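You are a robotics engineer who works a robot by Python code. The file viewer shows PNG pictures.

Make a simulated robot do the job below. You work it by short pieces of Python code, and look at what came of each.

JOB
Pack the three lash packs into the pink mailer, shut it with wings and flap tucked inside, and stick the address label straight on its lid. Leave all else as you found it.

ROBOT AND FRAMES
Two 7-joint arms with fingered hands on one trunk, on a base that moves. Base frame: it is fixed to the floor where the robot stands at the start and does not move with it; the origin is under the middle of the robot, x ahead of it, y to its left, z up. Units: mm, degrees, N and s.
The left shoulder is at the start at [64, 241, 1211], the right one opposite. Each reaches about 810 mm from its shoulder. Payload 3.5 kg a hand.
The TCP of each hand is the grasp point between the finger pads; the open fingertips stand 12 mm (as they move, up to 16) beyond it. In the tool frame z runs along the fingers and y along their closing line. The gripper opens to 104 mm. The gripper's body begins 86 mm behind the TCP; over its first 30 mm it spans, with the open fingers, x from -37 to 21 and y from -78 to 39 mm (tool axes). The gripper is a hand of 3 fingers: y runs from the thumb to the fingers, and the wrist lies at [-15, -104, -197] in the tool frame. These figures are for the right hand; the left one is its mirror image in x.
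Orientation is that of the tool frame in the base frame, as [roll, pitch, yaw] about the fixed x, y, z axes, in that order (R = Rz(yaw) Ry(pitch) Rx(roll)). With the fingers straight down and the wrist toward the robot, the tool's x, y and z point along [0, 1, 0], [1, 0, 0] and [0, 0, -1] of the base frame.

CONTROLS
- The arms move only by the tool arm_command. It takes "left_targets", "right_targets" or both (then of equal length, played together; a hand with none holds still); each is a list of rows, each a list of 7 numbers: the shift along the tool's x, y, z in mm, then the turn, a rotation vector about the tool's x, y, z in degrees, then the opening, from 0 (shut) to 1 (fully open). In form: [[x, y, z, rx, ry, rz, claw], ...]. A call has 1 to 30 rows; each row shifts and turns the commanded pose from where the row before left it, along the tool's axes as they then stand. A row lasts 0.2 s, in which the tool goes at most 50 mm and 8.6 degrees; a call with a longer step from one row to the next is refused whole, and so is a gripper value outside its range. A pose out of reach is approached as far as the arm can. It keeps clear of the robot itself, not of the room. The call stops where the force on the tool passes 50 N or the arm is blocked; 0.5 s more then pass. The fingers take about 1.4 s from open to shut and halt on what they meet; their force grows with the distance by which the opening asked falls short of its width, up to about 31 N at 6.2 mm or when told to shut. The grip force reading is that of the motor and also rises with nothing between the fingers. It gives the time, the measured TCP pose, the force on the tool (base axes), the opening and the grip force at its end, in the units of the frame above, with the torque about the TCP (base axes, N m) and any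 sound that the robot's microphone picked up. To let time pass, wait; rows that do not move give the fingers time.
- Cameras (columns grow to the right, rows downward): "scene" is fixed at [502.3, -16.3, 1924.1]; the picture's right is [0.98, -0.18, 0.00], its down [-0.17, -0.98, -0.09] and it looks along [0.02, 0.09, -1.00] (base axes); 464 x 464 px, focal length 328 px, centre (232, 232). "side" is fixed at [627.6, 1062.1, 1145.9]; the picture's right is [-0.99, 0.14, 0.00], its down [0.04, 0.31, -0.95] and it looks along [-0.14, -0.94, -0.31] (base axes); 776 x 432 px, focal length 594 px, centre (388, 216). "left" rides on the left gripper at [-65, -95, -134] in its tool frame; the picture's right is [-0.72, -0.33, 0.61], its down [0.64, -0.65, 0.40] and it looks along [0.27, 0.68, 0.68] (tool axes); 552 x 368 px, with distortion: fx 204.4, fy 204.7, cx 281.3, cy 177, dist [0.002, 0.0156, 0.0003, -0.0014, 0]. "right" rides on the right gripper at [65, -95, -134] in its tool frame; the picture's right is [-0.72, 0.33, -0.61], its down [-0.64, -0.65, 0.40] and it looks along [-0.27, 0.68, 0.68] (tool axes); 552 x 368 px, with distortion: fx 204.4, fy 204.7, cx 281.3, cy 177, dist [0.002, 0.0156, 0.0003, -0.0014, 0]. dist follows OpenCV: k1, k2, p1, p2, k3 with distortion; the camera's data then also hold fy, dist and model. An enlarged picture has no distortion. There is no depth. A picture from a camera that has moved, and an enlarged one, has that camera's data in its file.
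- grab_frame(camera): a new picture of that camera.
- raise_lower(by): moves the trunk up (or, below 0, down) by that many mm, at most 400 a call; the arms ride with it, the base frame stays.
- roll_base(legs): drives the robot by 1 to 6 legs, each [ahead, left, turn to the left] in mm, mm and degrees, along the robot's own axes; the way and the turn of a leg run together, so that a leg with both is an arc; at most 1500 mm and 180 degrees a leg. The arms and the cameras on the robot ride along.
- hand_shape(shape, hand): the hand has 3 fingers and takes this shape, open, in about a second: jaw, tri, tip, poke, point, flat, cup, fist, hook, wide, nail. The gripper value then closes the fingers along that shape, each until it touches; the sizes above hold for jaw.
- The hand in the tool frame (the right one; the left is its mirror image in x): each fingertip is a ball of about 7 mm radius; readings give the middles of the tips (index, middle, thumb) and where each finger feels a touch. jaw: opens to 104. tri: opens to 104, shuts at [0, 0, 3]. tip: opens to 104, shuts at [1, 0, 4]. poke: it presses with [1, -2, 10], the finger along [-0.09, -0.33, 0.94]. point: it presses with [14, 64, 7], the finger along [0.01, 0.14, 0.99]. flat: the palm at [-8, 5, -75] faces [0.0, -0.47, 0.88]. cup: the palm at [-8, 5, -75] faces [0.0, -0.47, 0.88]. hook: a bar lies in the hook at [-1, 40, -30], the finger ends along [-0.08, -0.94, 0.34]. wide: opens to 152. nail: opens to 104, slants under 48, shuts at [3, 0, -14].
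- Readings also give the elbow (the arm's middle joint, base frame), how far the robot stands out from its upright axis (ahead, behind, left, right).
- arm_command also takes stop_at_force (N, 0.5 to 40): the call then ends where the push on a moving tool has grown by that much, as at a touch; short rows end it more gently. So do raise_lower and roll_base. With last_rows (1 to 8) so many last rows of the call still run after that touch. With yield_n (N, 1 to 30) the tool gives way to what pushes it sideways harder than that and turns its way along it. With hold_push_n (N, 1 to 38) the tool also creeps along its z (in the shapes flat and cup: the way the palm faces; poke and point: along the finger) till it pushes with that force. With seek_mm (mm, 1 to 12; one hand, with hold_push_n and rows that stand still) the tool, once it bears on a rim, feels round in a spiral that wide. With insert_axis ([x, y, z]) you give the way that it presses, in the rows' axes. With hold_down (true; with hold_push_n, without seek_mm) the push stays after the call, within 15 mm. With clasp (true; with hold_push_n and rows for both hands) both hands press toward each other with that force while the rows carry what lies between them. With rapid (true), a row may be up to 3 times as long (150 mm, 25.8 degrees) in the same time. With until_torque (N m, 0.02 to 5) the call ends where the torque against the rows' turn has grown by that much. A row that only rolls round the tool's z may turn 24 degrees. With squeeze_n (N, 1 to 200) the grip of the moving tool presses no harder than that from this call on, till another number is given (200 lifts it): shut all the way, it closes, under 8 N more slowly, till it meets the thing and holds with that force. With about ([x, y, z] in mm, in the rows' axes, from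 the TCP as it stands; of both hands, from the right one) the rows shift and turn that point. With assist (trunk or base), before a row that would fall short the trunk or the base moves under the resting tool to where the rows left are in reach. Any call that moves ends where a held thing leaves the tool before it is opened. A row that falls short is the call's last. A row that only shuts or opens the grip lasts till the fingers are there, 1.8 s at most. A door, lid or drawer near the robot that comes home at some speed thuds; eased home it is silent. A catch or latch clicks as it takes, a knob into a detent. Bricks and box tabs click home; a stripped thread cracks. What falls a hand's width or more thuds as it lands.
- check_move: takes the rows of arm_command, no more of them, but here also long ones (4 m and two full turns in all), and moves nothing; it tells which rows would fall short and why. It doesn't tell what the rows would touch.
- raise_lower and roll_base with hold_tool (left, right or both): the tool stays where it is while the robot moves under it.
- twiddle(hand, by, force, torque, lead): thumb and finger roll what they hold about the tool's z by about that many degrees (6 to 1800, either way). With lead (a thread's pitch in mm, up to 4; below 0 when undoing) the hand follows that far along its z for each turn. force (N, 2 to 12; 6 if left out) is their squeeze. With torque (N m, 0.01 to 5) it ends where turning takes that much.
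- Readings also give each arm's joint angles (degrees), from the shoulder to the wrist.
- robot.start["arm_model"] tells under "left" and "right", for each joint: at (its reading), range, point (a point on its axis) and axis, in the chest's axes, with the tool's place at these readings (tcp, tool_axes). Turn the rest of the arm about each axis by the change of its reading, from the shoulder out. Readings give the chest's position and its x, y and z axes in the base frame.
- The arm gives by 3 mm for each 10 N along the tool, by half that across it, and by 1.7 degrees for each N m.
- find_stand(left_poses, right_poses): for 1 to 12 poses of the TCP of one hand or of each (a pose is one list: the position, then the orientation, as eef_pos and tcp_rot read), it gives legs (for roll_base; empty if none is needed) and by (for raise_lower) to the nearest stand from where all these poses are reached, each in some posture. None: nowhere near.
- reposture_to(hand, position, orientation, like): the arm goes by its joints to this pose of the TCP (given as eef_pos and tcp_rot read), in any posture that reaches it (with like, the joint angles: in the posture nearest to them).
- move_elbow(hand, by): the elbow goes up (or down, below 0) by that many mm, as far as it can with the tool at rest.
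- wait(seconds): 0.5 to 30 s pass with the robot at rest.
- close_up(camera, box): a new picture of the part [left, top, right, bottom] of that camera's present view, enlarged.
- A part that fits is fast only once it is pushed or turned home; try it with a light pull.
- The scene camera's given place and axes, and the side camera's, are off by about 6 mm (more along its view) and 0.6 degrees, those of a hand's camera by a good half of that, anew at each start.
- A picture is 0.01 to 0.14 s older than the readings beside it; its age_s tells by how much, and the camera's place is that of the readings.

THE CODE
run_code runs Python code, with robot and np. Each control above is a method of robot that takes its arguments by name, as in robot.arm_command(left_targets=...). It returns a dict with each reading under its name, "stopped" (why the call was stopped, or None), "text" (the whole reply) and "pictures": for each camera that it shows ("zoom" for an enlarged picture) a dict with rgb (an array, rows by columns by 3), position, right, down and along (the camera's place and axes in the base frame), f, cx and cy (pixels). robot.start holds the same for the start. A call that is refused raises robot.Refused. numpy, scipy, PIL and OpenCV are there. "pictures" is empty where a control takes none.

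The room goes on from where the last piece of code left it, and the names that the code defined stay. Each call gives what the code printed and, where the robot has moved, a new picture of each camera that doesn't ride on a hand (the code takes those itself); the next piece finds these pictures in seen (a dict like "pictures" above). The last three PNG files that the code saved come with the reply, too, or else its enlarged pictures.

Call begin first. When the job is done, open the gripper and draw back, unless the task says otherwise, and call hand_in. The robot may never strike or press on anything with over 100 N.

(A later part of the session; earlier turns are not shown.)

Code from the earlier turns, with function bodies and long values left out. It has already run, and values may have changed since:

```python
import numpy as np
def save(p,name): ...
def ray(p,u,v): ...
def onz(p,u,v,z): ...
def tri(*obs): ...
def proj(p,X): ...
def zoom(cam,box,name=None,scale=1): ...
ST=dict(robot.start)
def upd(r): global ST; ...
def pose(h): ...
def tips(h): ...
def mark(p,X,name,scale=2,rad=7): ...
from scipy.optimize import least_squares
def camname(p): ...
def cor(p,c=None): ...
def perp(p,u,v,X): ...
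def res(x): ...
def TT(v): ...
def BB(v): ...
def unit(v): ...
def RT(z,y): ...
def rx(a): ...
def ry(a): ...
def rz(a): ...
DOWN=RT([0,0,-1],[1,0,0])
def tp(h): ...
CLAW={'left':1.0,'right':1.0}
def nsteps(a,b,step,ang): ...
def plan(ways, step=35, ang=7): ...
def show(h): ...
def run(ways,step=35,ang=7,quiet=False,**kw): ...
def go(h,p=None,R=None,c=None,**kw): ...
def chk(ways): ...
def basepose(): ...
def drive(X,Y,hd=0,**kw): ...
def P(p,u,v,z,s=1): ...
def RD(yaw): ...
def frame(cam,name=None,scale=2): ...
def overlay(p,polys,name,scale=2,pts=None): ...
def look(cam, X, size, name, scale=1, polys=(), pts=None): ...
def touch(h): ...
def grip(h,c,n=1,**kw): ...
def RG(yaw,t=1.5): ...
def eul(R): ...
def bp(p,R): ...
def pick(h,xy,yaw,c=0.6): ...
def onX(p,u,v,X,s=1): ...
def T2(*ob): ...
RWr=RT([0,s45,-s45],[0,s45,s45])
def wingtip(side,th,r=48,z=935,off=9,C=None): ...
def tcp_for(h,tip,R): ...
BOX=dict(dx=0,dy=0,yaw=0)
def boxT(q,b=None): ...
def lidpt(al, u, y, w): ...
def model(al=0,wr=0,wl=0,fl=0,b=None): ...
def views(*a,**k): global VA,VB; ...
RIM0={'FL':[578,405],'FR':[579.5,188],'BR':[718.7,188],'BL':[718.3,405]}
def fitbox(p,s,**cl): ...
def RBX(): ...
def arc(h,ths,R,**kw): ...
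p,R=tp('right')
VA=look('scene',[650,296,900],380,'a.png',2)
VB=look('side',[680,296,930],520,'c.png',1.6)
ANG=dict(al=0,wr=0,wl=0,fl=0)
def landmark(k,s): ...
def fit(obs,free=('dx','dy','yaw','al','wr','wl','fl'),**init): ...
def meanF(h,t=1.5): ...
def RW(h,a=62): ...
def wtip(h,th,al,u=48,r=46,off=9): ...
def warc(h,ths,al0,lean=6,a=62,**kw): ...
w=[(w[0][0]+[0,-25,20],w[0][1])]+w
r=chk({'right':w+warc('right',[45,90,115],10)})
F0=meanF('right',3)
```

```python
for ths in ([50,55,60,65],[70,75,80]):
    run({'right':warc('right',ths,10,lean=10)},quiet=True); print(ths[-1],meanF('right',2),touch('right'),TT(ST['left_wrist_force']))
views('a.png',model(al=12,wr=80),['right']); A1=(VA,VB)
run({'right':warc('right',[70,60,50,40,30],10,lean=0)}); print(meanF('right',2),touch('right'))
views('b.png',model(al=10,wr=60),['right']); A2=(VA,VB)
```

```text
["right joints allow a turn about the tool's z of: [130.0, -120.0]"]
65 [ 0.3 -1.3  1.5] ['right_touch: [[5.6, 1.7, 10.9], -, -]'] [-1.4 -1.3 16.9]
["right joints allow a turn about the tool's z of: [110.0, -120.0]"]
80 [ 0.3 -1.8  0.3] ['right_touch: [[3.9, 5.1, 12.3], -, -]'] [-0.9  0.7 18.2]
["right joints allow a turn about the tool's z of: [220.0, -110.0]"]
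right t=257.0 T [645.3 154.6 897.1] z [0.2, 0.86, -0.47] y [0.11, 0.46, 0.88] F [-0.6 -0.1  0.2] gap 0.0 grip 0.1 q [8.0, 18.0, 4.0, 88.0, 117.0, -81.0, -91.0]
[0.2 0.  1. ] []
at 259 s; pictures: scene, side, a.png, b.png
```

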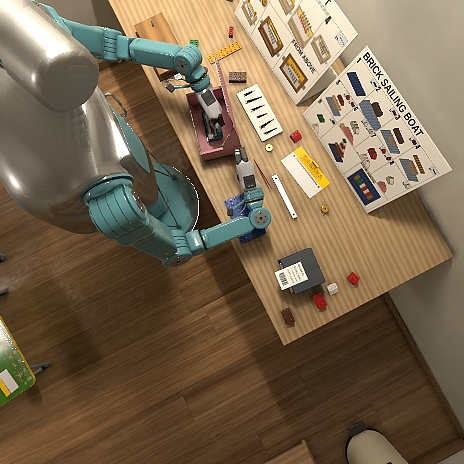

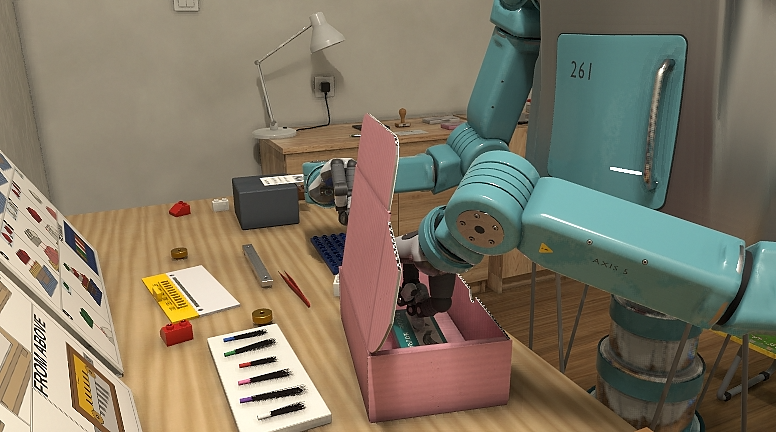

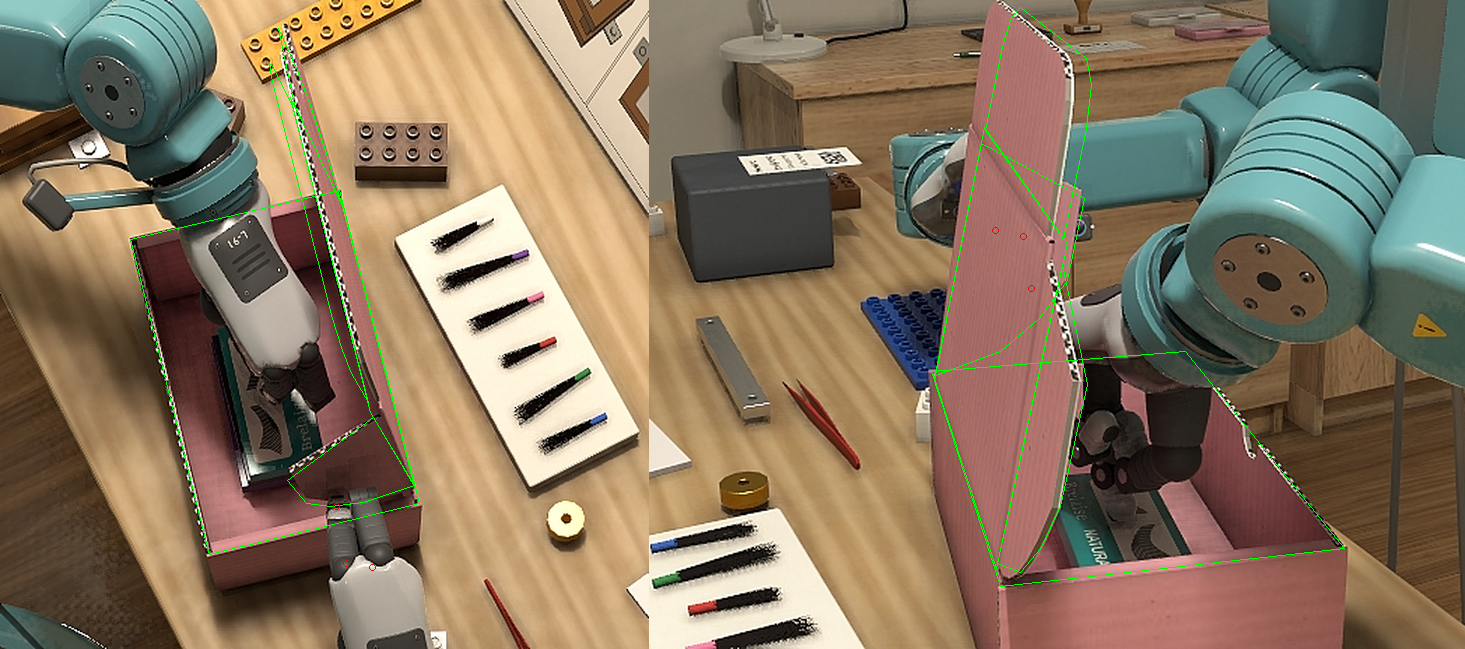

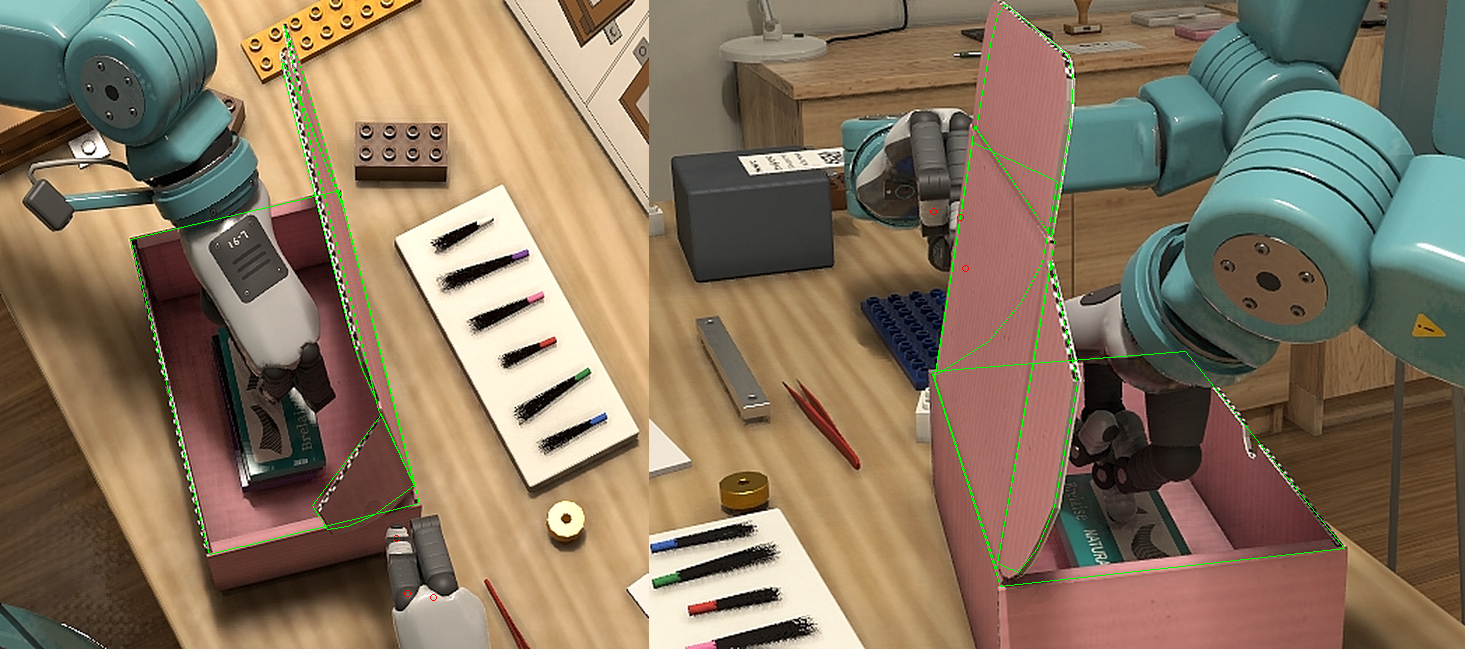

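```python
SS=1.4*464/432
fit([(A1[0],1.4,dict(WRt=(289,467),LCr=(379,410))),(A1[1],SS,dict(WRt=(630,198),LCl=(601,240),LCr=(522,127)))],free=('al','wr'),wr=80)
fit([(A2[0],1.4,dict(WRt=(318,511),LCr=(379,408))),(A2[1],SS,dict(LCl=(601,240),LCr=(523,127)))],free=('al','wr'),wr=60)
upd(robot.wait(seconds=15))
views('a.png',model(**ANG),['right'])
look('right',landmark('BR',BOX)+[-20,0,20],160,'b.png',2);
```

```text
{'dx': -17.8, 'dy': 10.0, 'yaw': -13.1, 'al': 9.4, 'wr': 85.5, 'wl': 0.9, 'fl': -1.3} res [0.4 1.8 2.8 0.4 0.7]
{'dx': -17.8, 'dy': 10.0, 'yaw': -13.1, 'al': 9.5, 'wr': 55.9, 'wl': 0.9, 'fl': -1.3} res [0.2 0.9 0.5 0.5]
at 274 s; pictures: scene, side, a.png, b.png
```

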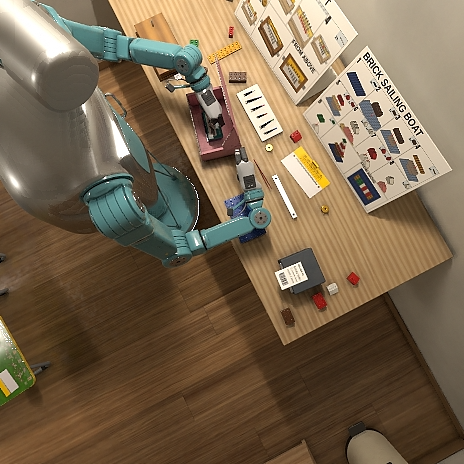

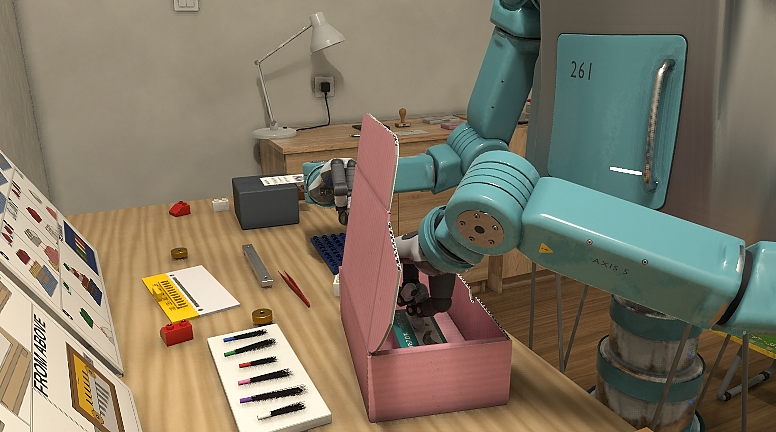

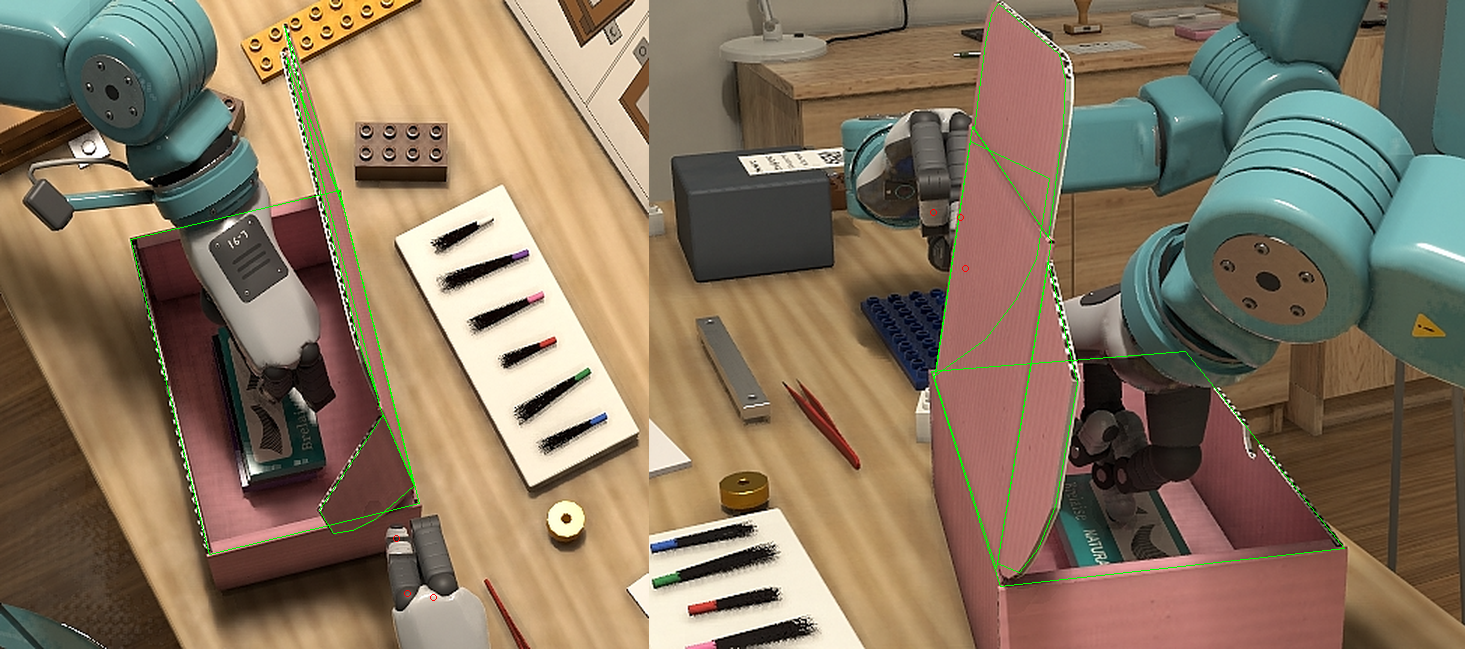

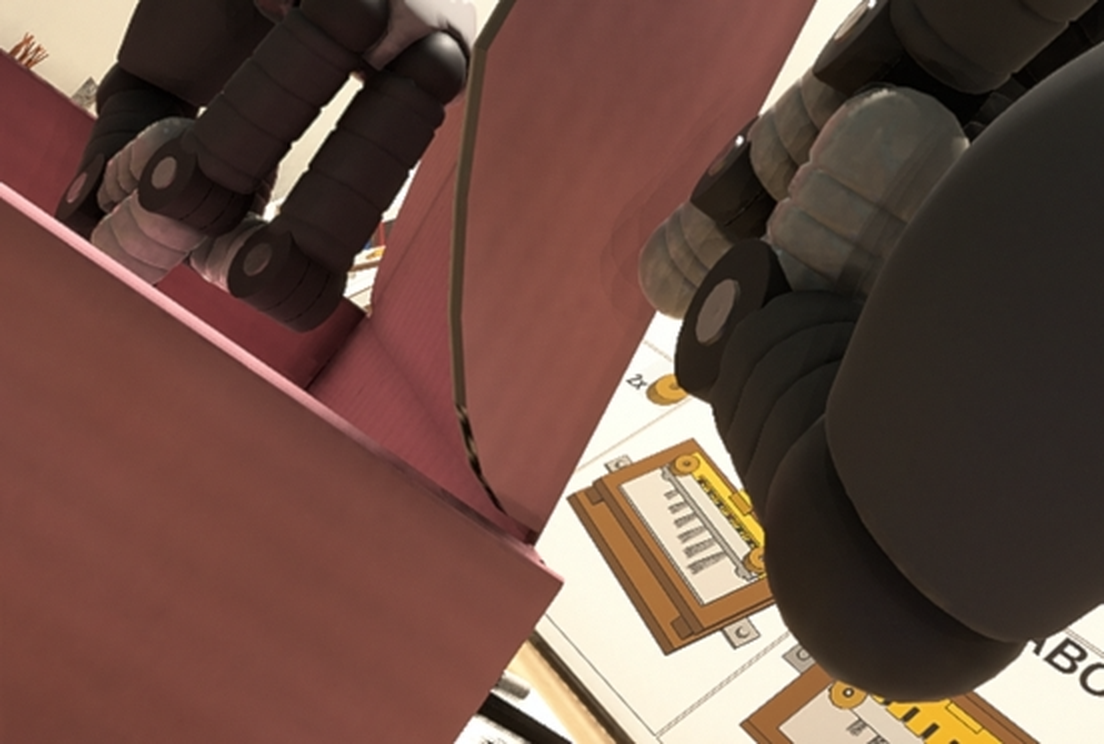

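```python
run({'right':warc('right',[40,50,60,70,75,80],10,lean=10)},quiet=True)
f1=meanF('right',10); f2=meanF('right',10); l1=TT(ST['left_wrist_force'])
views('a.png',model(al=9.4,wr=85.5),['right'])
run({'right':warc('right',[70,60,50,40,30],10,lean=0)},quiet=True); f3=meanF('right',6)
print(f1,f2,f3,l1,TT(ST['left_wrist_force']))
views('b.png',model(al=9.5,wr=56),['right']);
```

```text
["right joints allow a turn about the tool's z of: [110.0, -120.0]"]
["right joints allow a turn about the tool's z of: [220.0, -110.0]"]
[-0.5 -0.5 -0.3] [-0.3 -2.1 -0.3] [ 1.  -0.5  0.4] [-0.1  1.5 18.9] [ 0.3 -1.2 17.3]
at 303 s; pictures: scene, side, a.png, b.png
```

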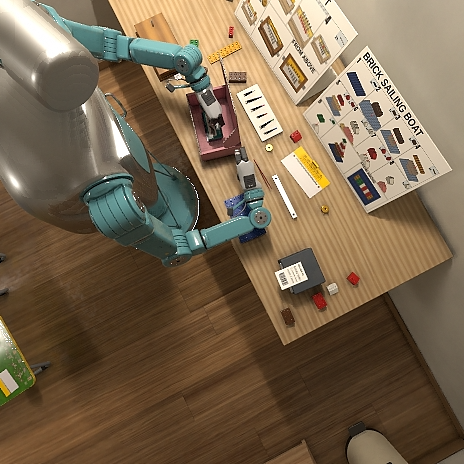

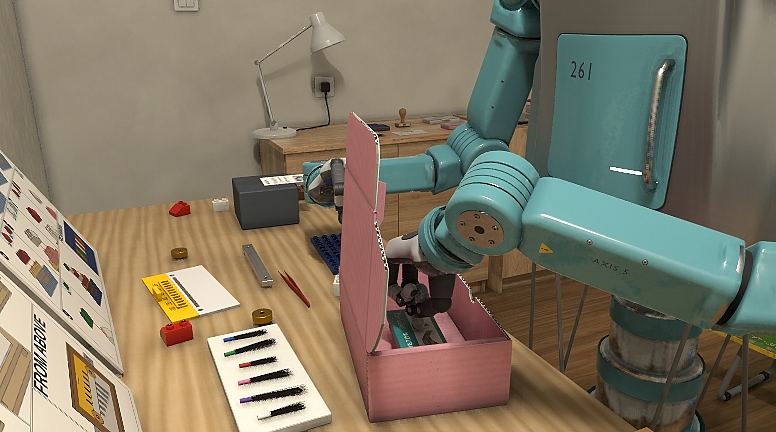

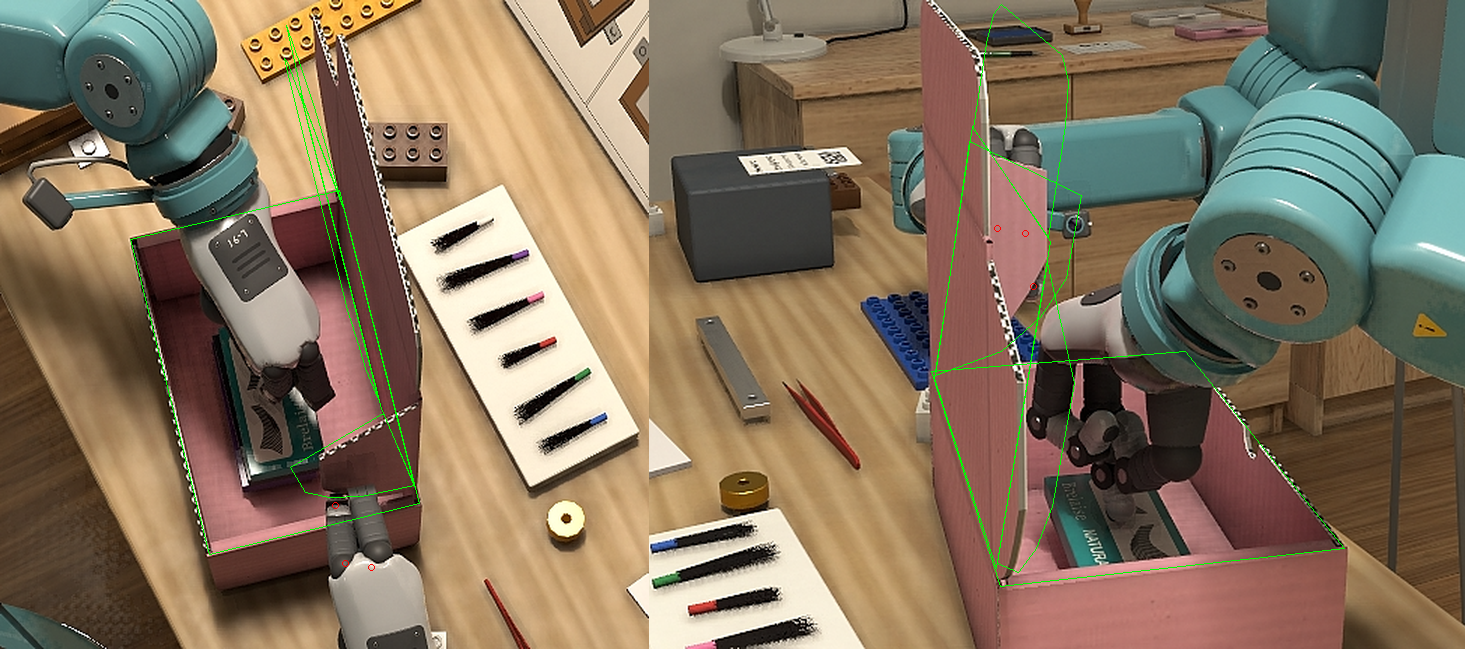

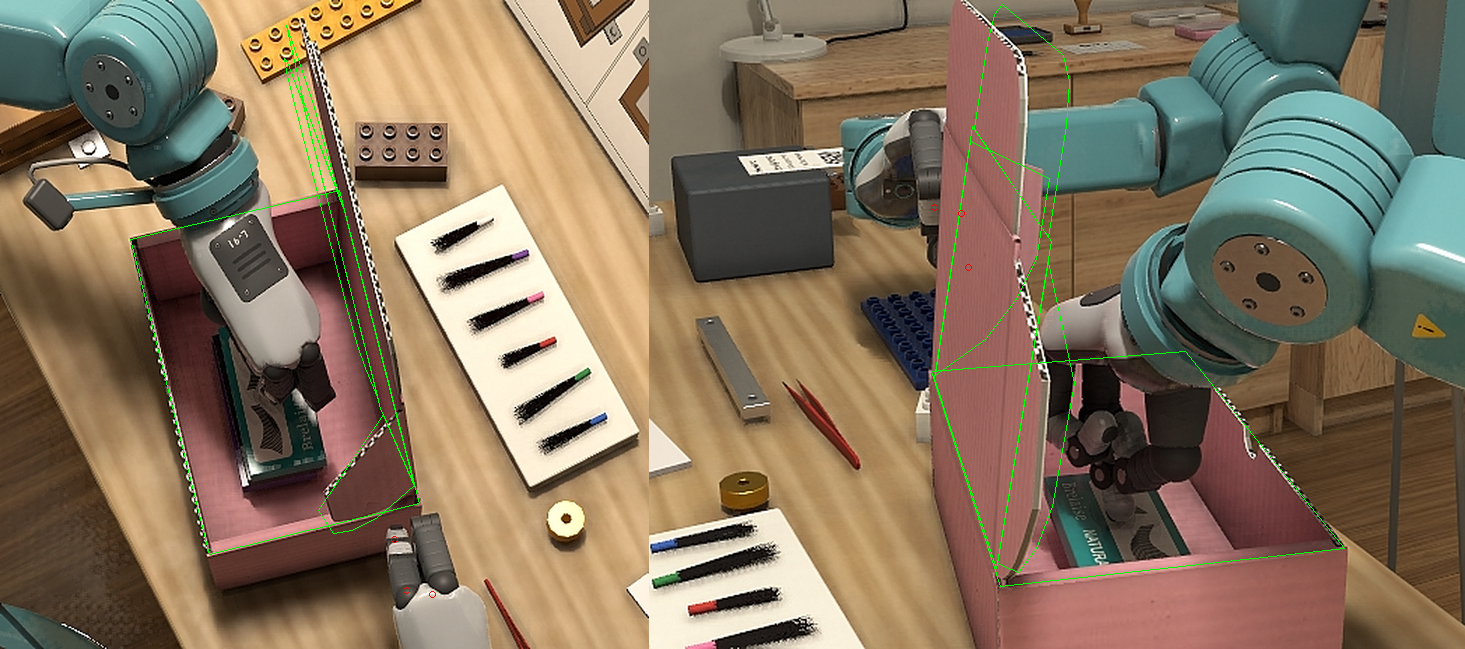

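```python
fit([(VA,1.4,dict(WRt=(322,458),LCr=(417,403))),(VB,SS,dict(WRt=(597,170),LCl=(539,240)))],free=('al','wr'),wr=80)
fit([(VA,1.4,dict(WRt=(326,492),LCr=(399,405))),(VB,SS,dict(WRt=(593,169),LCl=(568,239)))],free=('al','wr'),wr=60)
```

```text
{'dx': -17.8, 'dy': 10.0, 'yaw': -13.1, 'al': -0.4, 'wr': 81.1, 'wl': 0.9, 'fl': -1.3} res [2.2 4.  0.8 0.2]
{'dx': -17.8, 'dy': 10.0, 'yaw': -13.1, 'al': 4.1, 'wr': 62.5, 'wl': 0.9, 'fl': -1.3} res [2.1 2.7 0.9 0.1]
at 303 s; pictures: none, as the robot has not moved
```

```python
p,R=tp('right'); go('right',p+[5,-70,60],RBX()@RW('right',45))
p,R=tp('left'); go('left',p+[0,0,15],step=5)
run({'left':[(p+[-10,20,90],),([570,480,1000],RD(-60))]},step=25)
def bx(p): return boxT(p)
c=bx([220,296,0]); print(c)
r=drive(c[0],c[1],BOX['yaw']); show('left'); show('right')
VA=look('scene',[650,296,900],380,'a.png',2)
VB=look('side',[680,296,930],520,'c.png',1.6)
```

```text
["right joints allow a turn about the tool's z of: [200.0, -130.0]"]
right t=304.6 T [651.1  84.7 957.7] z [0.16, 0.69, -0.71] y [0.16, 0.69, 0.7] F [-0.3 -0.5 -0.6] gap 0.0 grip 0.0 q [11.0, 33.0, 8.0, 102.0, 112.0, -80.0, -70.0]
["left joints allow a turn about the tool's z of: [170.0, -70.0]"]
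left t=305.7 T [632.5 301.2 827.7] z [0.03, -0.17, -0.99] y [0.17, -0.97, 0.17] F [ 1.1 -0.3 -0.4] gap 0.0 grip 0.1 q [30.0, 22.0, -44.0, 106.0, 58.0, -65.0, -34.0]
["left joints allow a turn about the tool's z of: [210.0, 0.0]"]
left t=308.6 T [ 571.   481.3 1003.1] z [-0.0, 0.0, -1.0] y [0.5, -0.86, -0.0] F [-0.6  0.3 -0.1] gap 0.0 grip 0.0 q [30.0, 52.0, -14.0, 144.0, 76.0, -88.0, 2.0]
[213.3 403.1   0. ]
base (array([210.9, 405.8]), np.float64(-13.0)) chest [ 254.5  396.6 1213.5]
left t=311.1 T [ 579.3  508.3 1001.7] z [-0.0, 0.0, -1.0] y [0.29, -0.96, -0.0] F [0.7 0.4 0.2] gap 0.0 grip 0.0 q [30.0, 52.0, -15.0, 144.0, 76.0, -88.0, 2.0]
right t=311.1 T [568.3 104.4 957.6] z [0.32, 0.63, -0.71] y [0.32, 0.63, 0.71] F [0.2 0.  0.4] gap 0.0 grip 0.1 q [11.0, 33.0, 8.0, 102.0, 112.0, -80.0, -70.0]
at 311 s; pictures: scene, side, a.png, c.png
```

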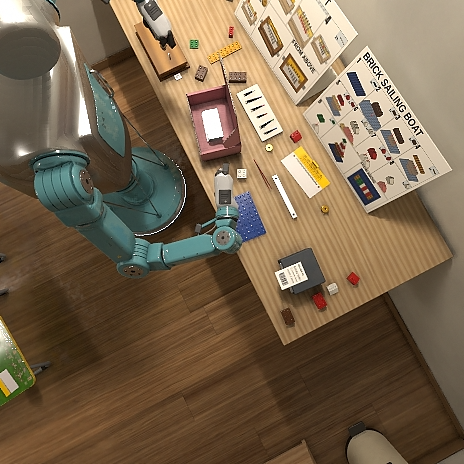

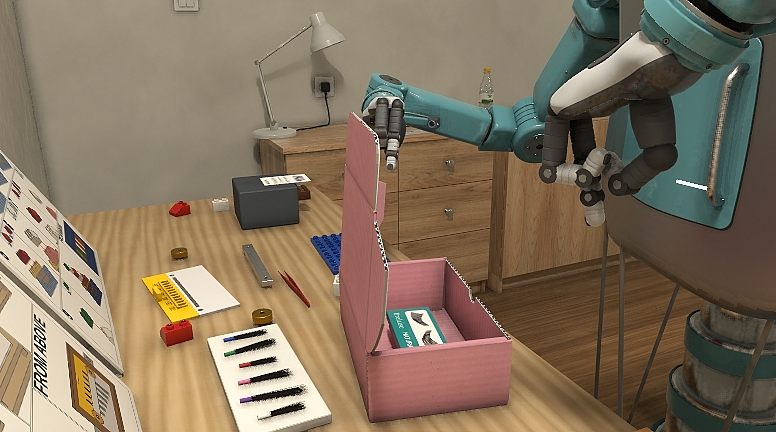

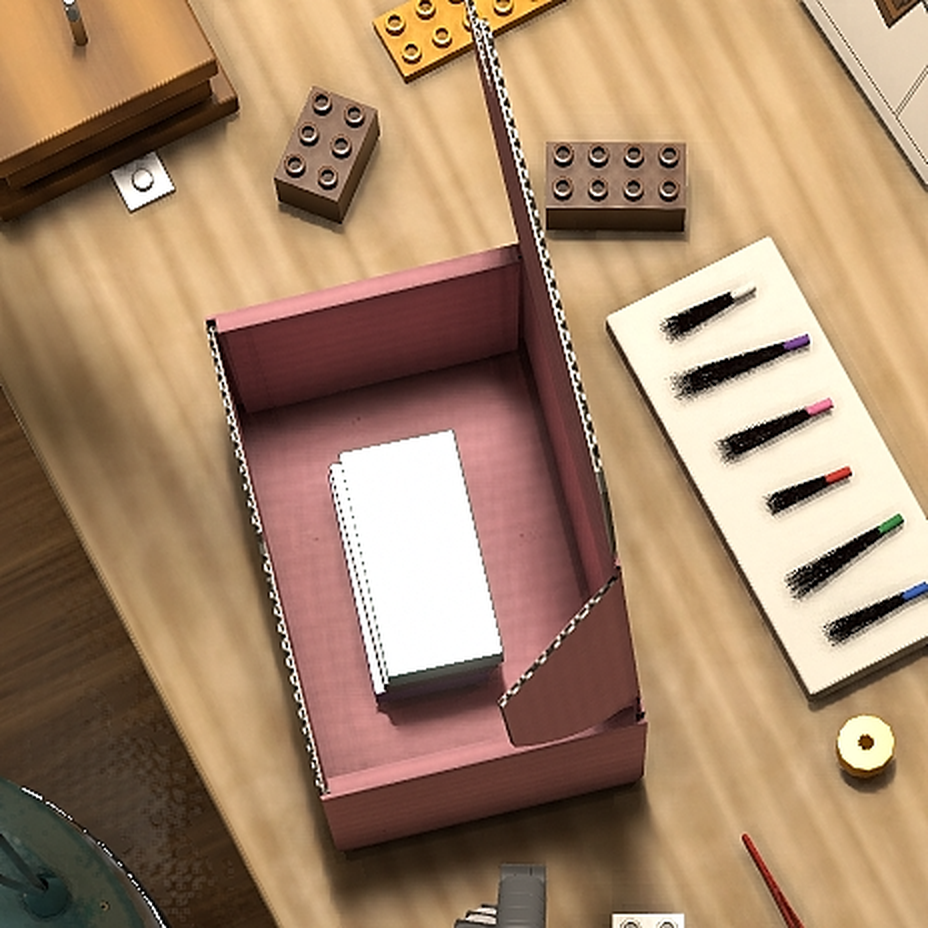

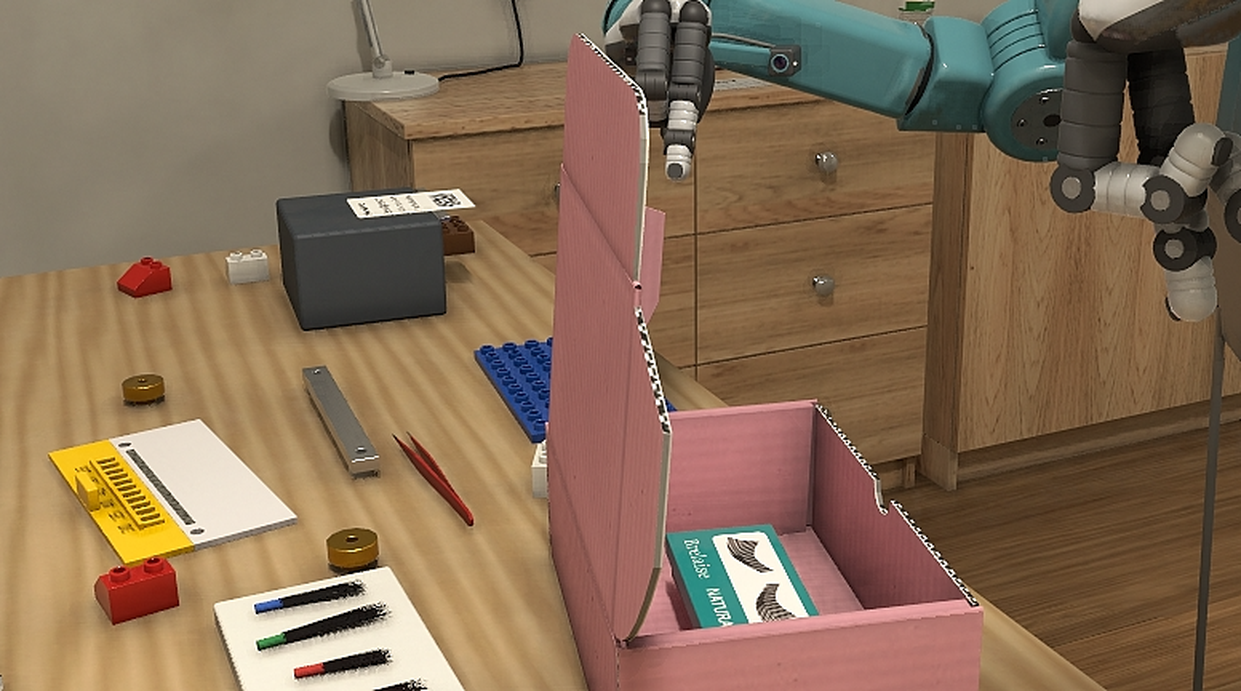

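```python
fit([(VA,2,dict(FL=(205,319),FR=(320,799),BR=(646,719),LCr=(618,569),WRt=(501,702))),
     (VB,1.6,dict(FL=(983,605),FR=(816,401),BL=(622,648),BR=(547,424),LCl=(637,286),LCr=(563,164),WLt=(667,433),WLl=(656,568),FTr=(581,34),WRt=(664,211)))])
def unbox(p):
    c=np.array([649,296,0]); return (np.array(p,float)-c-[BOX['dx'],BOX['dy'],0])@rz(BOX['yaw'])+c
st=np.array([P(VA,*a,815,2) for a in [(341,451),(454,431),(501,654),(388,675)]]); print(unbox(st),unbox(st.mean(0)))
def lidaxes(al):
    a=np.radians(al); return np.array([-np.sin(a),0,np.cos(a)]),np.array([np.cos(a),0,np.sin(a)])  # u, outer normal
def flap_pose(al,fl,l=40,y=76,tilt=12,lag=0):
    d,n=lidaxes(al+fl); pc=lidpt(al,134,y,0)+l*d
    d2,n2=lidaxes(al+fl-lag); t=np.radians(tilt)
    z=-np.cos(t)*np.array([0,1,0])-np.sin(t)*np.array([0,0,1.])
    return boxT(pc),RBX()@RT(z,n2)
RHr=RBX()@rz(45)@ry(-5)@DOWN
hold=boxT([641,292,835])
print(chk({'right':[(boxT([600,200,960]),RBX()@RD(50)),(hold+[0,0,70],RHr),(hold,)]})['text'][:0])
a0=ANG['al']
p0,R0=flap_pose(a0,0)
chk({'left':[(p0+RBX()@[-20,110,30],R0),(p0,),flap_pose(a0,50),flap_pose(a0,100,lag=10)]})
for f in (0,50,100):
    p,R=flap_pose(a0,f,lag=f/10); print(f,'tcp',p,'wrist',p+R@[15,-104,-197],'cam',p+R@[-65,-95,-134])
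```

```text
{'dx': -18.1, 'dy': 9.7, 'yaw': -13.1, 'al': 3.7, 'wr': 63.1, 'wl': -0.3, 'fl': 1.8} res [1.2 1.4 1.1 1.8 1.5 1.1 0.7 0.4 0.6 0.7 0.6 0.5 1.1 0.6 0.7]
[[622.8 352.6 815. ]
 [673.4 349.5 815. ]
 [669.5 245.4 815. ]
 [619.2 248.1 815. ]] [646.2 298.9 815. ]
every row is in reach
right fingertips at the last pose, as now bent (base frame): [[506.0, 469.0, 833.0], [510.0, 456.0, 883.0], [500.0, 467.0, 877.0]]

every row is in reach
left fingertips at the last pose, as now bent (base frame): [[531.0, 547.0, 977.0], [540.0, 597.0, 984.0], [526.0, 590.0, 983.0]]
0 tcp [ 704.4  366.6 1026.6] wrist [ 648.7  581.9 1046.6] cam [ 634.9  504.7 1112.1]
50 tcp [ 675.5  373.3 1010.4] wrist [666.3 591.9 965.9] cam [ 597.4  531.8 1011.7]
100 tcp [669.  374.8 977.3] wrist [738.6 578.4 917.7] cam [646.2 535.8 908.3]
at 311 s; pictures: scene, side
```

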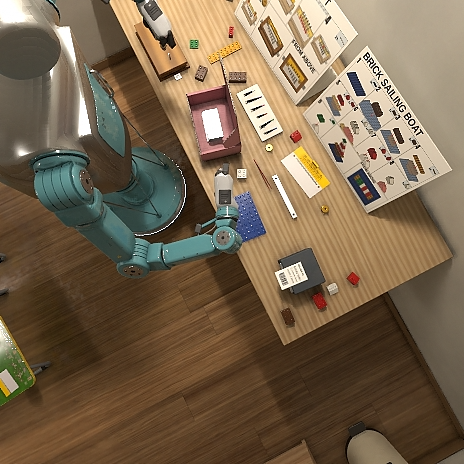

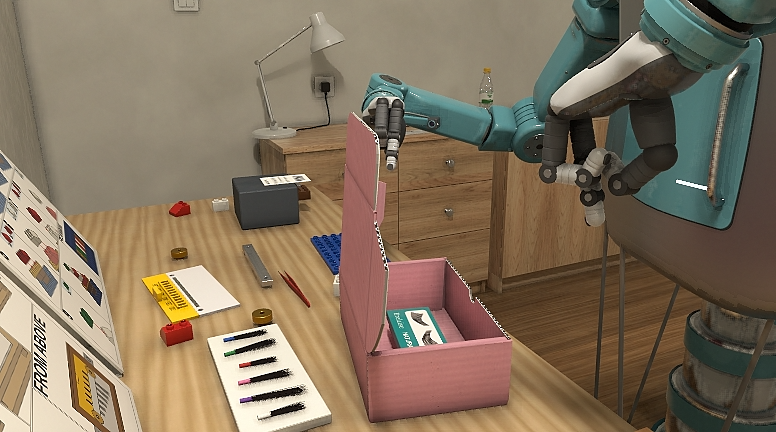

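```python
def flap_pose(al,fl,l=41,y=75,tilt=8,lag=0):
    d,n=lidaxes(al+fl); pc=lidpt(al,134,y,0)+l*d
    d2,n2=lidaxes(al+fl-lag); t=np.radians(tilt)
    z=-np.cos(t)*np.array([0,1,0])-np.sin(t)*n2
    return boxT(pc),RBX()@RT(z,n2)
def press_stack(h,R,N=18,at=[643,296]):
    go(h,boxT([*at,836]),R,step=20)
    r=go(h,boxT([*at,815]),step=2,stop_at_force=3,quiet=True); assert r['stopped'] and tp(h)[0][2]<830
    grip(h,1,8,hold_push_n=N,hold_down=True)
run({'right':[(boxT([590,180,965]),RBX()@RD(55)),(boxT([620,270,920]),RHr),(boxT([643,296,880]),)]},step=25)
press_stack('right',RHr)
upd(robot.hand_shape(shape='tri',hand='left')); CLAW['left']=1
p0,R0=flap_pose(a0,1.5)
w={'left':[(p0+RBX()@[-30,130,20],R0,0.35),(p0+RBX()@[0,50,0],),(p0,)]}
r=chk(w); assert 'every row' in r['text']
run(w,step=20); print(ST['left_fingertips'],touch('left'))
views('a.png',model(**ANG),['left','right'],c=[665,310,930]); frame('left','b.png');
```

```text
["right joints allow a turn about the tool's z of: [60.0, -200.0]"]
right t=315.2 T [623.6 307.4 882.5] z [0.08, 0.04, -1.0] y [0.84, 0.53, 0.09] F [-0.2 -0.8 -0.3] gap 0.0 grip 0.1 q [32.0, 17.0, -46.0, 118.0, 24.0, -79.0, 12.0]
["right joints allow a turn about the tool's z of: [50.0, -200.0]"]
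right t=316.2 T [624.9 306.3 835.4] z [0.07, 0.05, -1.0] y [0.84, 0.53, 0.08] F [ 0.7 -0.   0.6] gap 0.0 grip 0.1 q [28.0, 18.0, -47.0, 112.0, 23.0, -70.0, 10.0]
STOPPED: stopped in row 7 (right hand): the force on the tool changed by as much as was asked; the commanded pose now lies on the row's line, as far along as the tool got
["right joints allow a turn about the tool's z of: [50.0, -200.0]", "stopped in row 7 (right hand): the force on the tool changed by as much as was asked; the commanded pose now lies on the row's line, as far along as the tool got"]
right t=320.1 T [626.2 307.6 826.2] z [0.08, 0.06, -0.99] y [0.85, 0.52, 0.1] F [-1.1  2.1 19.1] gap 0.0 grip 0.1 q [26.0, 18.0, -47.0, 111.0, 22.0, -67.0, 9.0]
[[2.5, -0.2, 2.7], [-8.7, -4.1, -47.5], [5.8, -2.8, -40.6]] ['right_touch: [[4.7, 4.9, 11.0], -, -]']
every row is in reach
left fingertips at the last pose, as now bent (base frame): [[623.0, 542.0, 1039.0], [628.0, 542.0, 1023.0], [511.0, 553.0, 1021.0]]
["left joints allow a turn about the tool's z of: [100.0, -170.0]"]
left t=327.5 T [ 702.9  366.1 1025.9] z [-0.36, -0.93, -0.01] y [0.93, -0.36, 0.09] F [0.1 1.  0.7] gap 37.1 grip 0.0 q [18.0, 18.0, -9.0, 102.0, 97.0, -50.0, 20.0]
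[[-9.4, 25.2, 3.8], [9.2, 25.7, 3.9], [0.0, -26.2, 3.5]] []
at 328 s; pictures: scene, side, a.png, b.png
```

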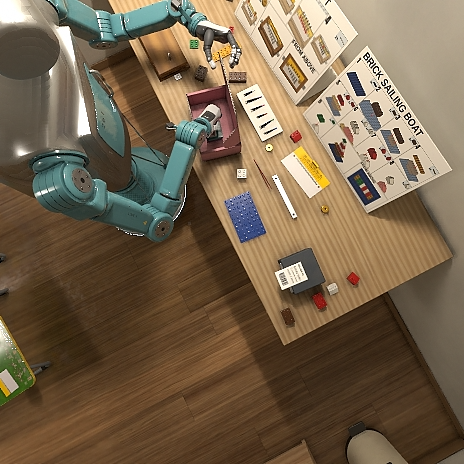

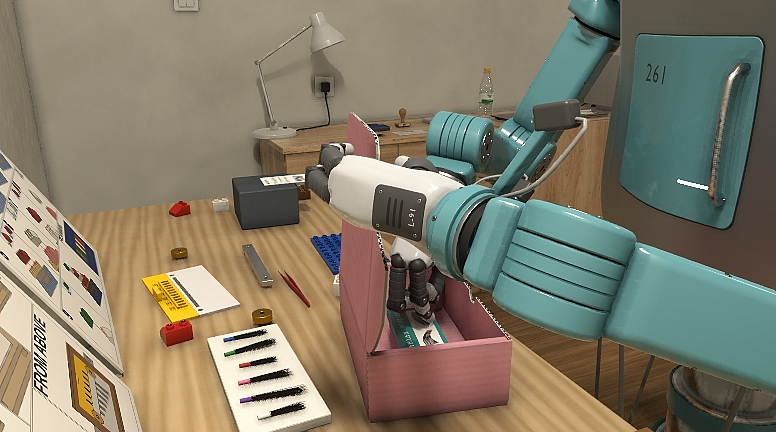

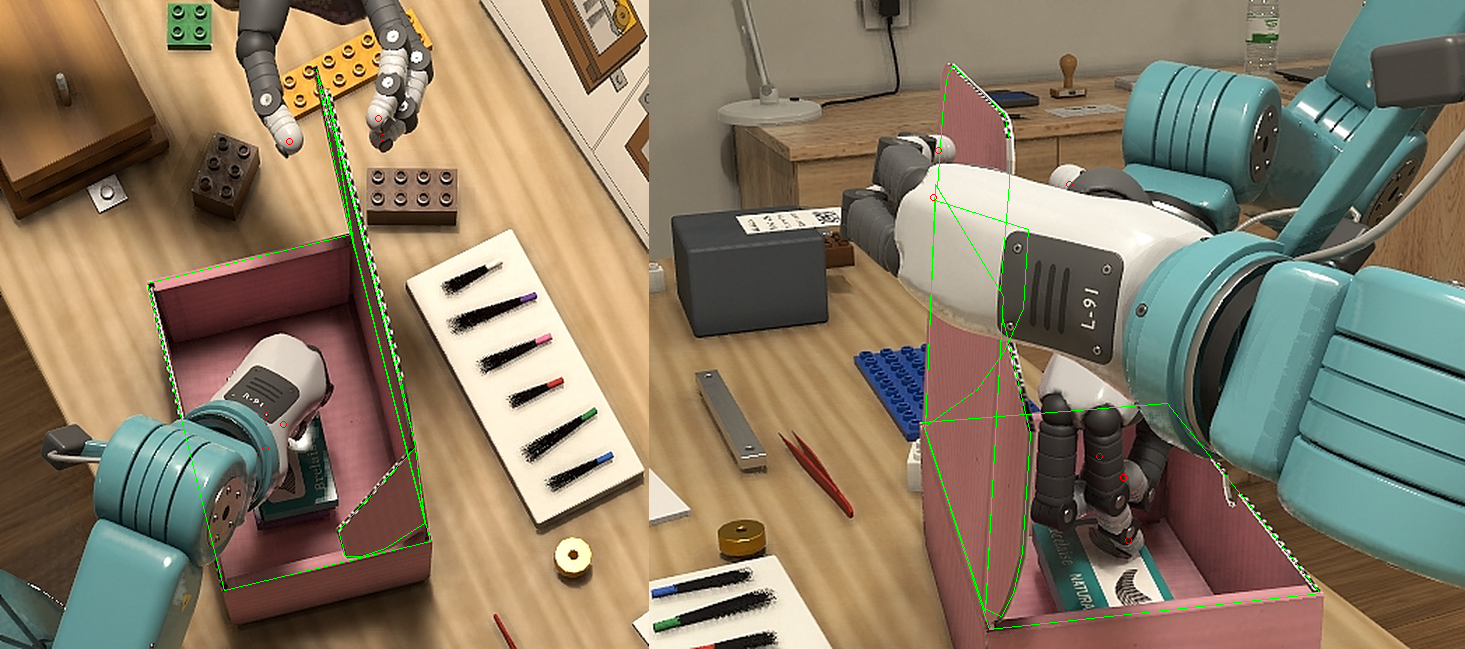

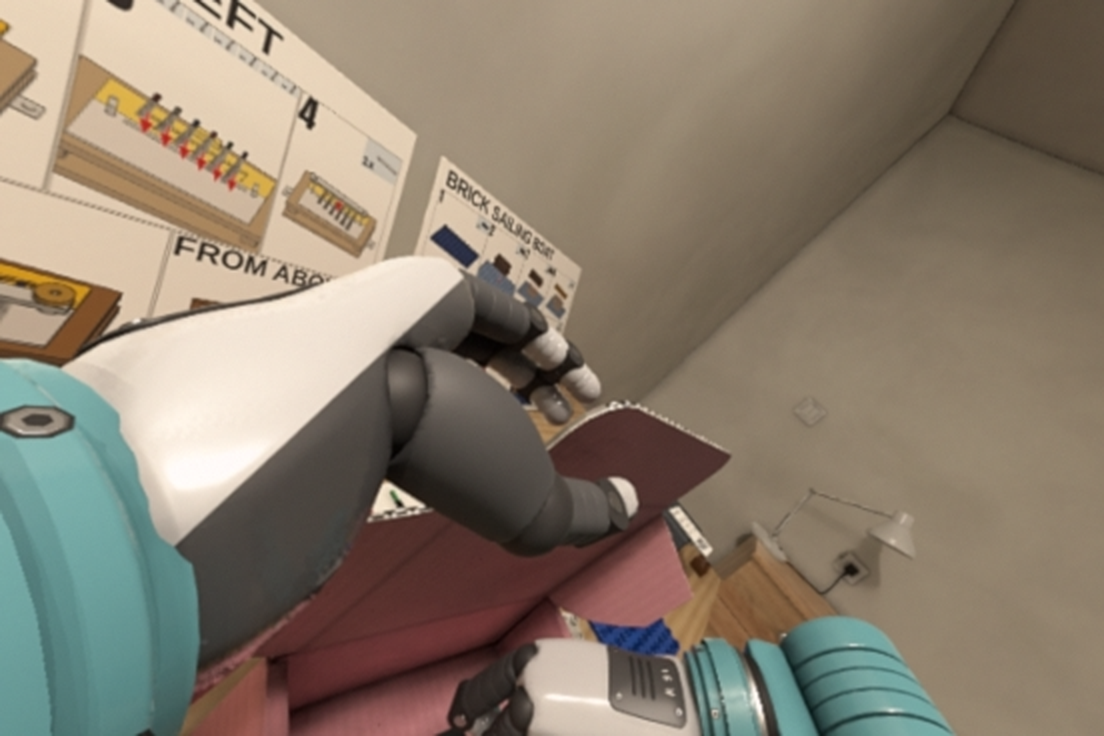

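```python
grip('left',0.0,2,squeeze_n=20)
r=run({'left':[flap_pose(a0,f) for f in np.arange(5,51,5)]}); print(touch('left'),ST['left_fingertips'],meanF('left'),TT(ST['left_wrist_torque'])*10,TT(ST['right_wrist_force']))
views('a.png',model(a0,63,0,50),['left','right'],c=[665,310,930]); frame('left','b.png');
```

```text
left t=329.8 T [ 701.6  365.5 1026.5] z [-0.36, -0.93, -0.01] y [0.93, -0.36, 0.09] F [-0.7 -1.3  0.3] gap 0.0 grip 20.6 q [18.0, 18.0, -9.0, 102.0, 97.0, -50.0, 20.0]
[[-10.2, 3.6, 4.3], [9.1, 3.5, 2.8], [-1.1, -9.0, 2.0]] ['left_touch: [[-10.2, -0.7, 4.2], [9.8, -1.4, 4.0], [-0.8, -3.9, 2.0]]']
["left joints allow a turn about the tool's z of: [120.0, -50.0]"]
left t=332.2 T [ 674.1  372.5 1015.4] z [-0.3, -0.95, -0.1] y [0.54, -0.26, 0.8] F [-3.5 -1.4 10.1] gap 0.0 grip 20.1 q [18.0, 12.0, -6.0, 89.0, 125.0, -64.0, -51.0]
['left_touch: [[-10.9, 3.7, 5.2], [5.4, -2.7, 5.9], [-2.5, -3.4, 2.5]]'] [[-9.5, 7.7, 4.7], [9.5, 1.9, 1.1], [-5.1, -7.3, 1.8]] [-2.8 -0.4  7.8] [-0.2  1.9  1.4] [-3.4 -1.9 20.2]
at 334 s; pictures: scene, side, a.png, b.png
```

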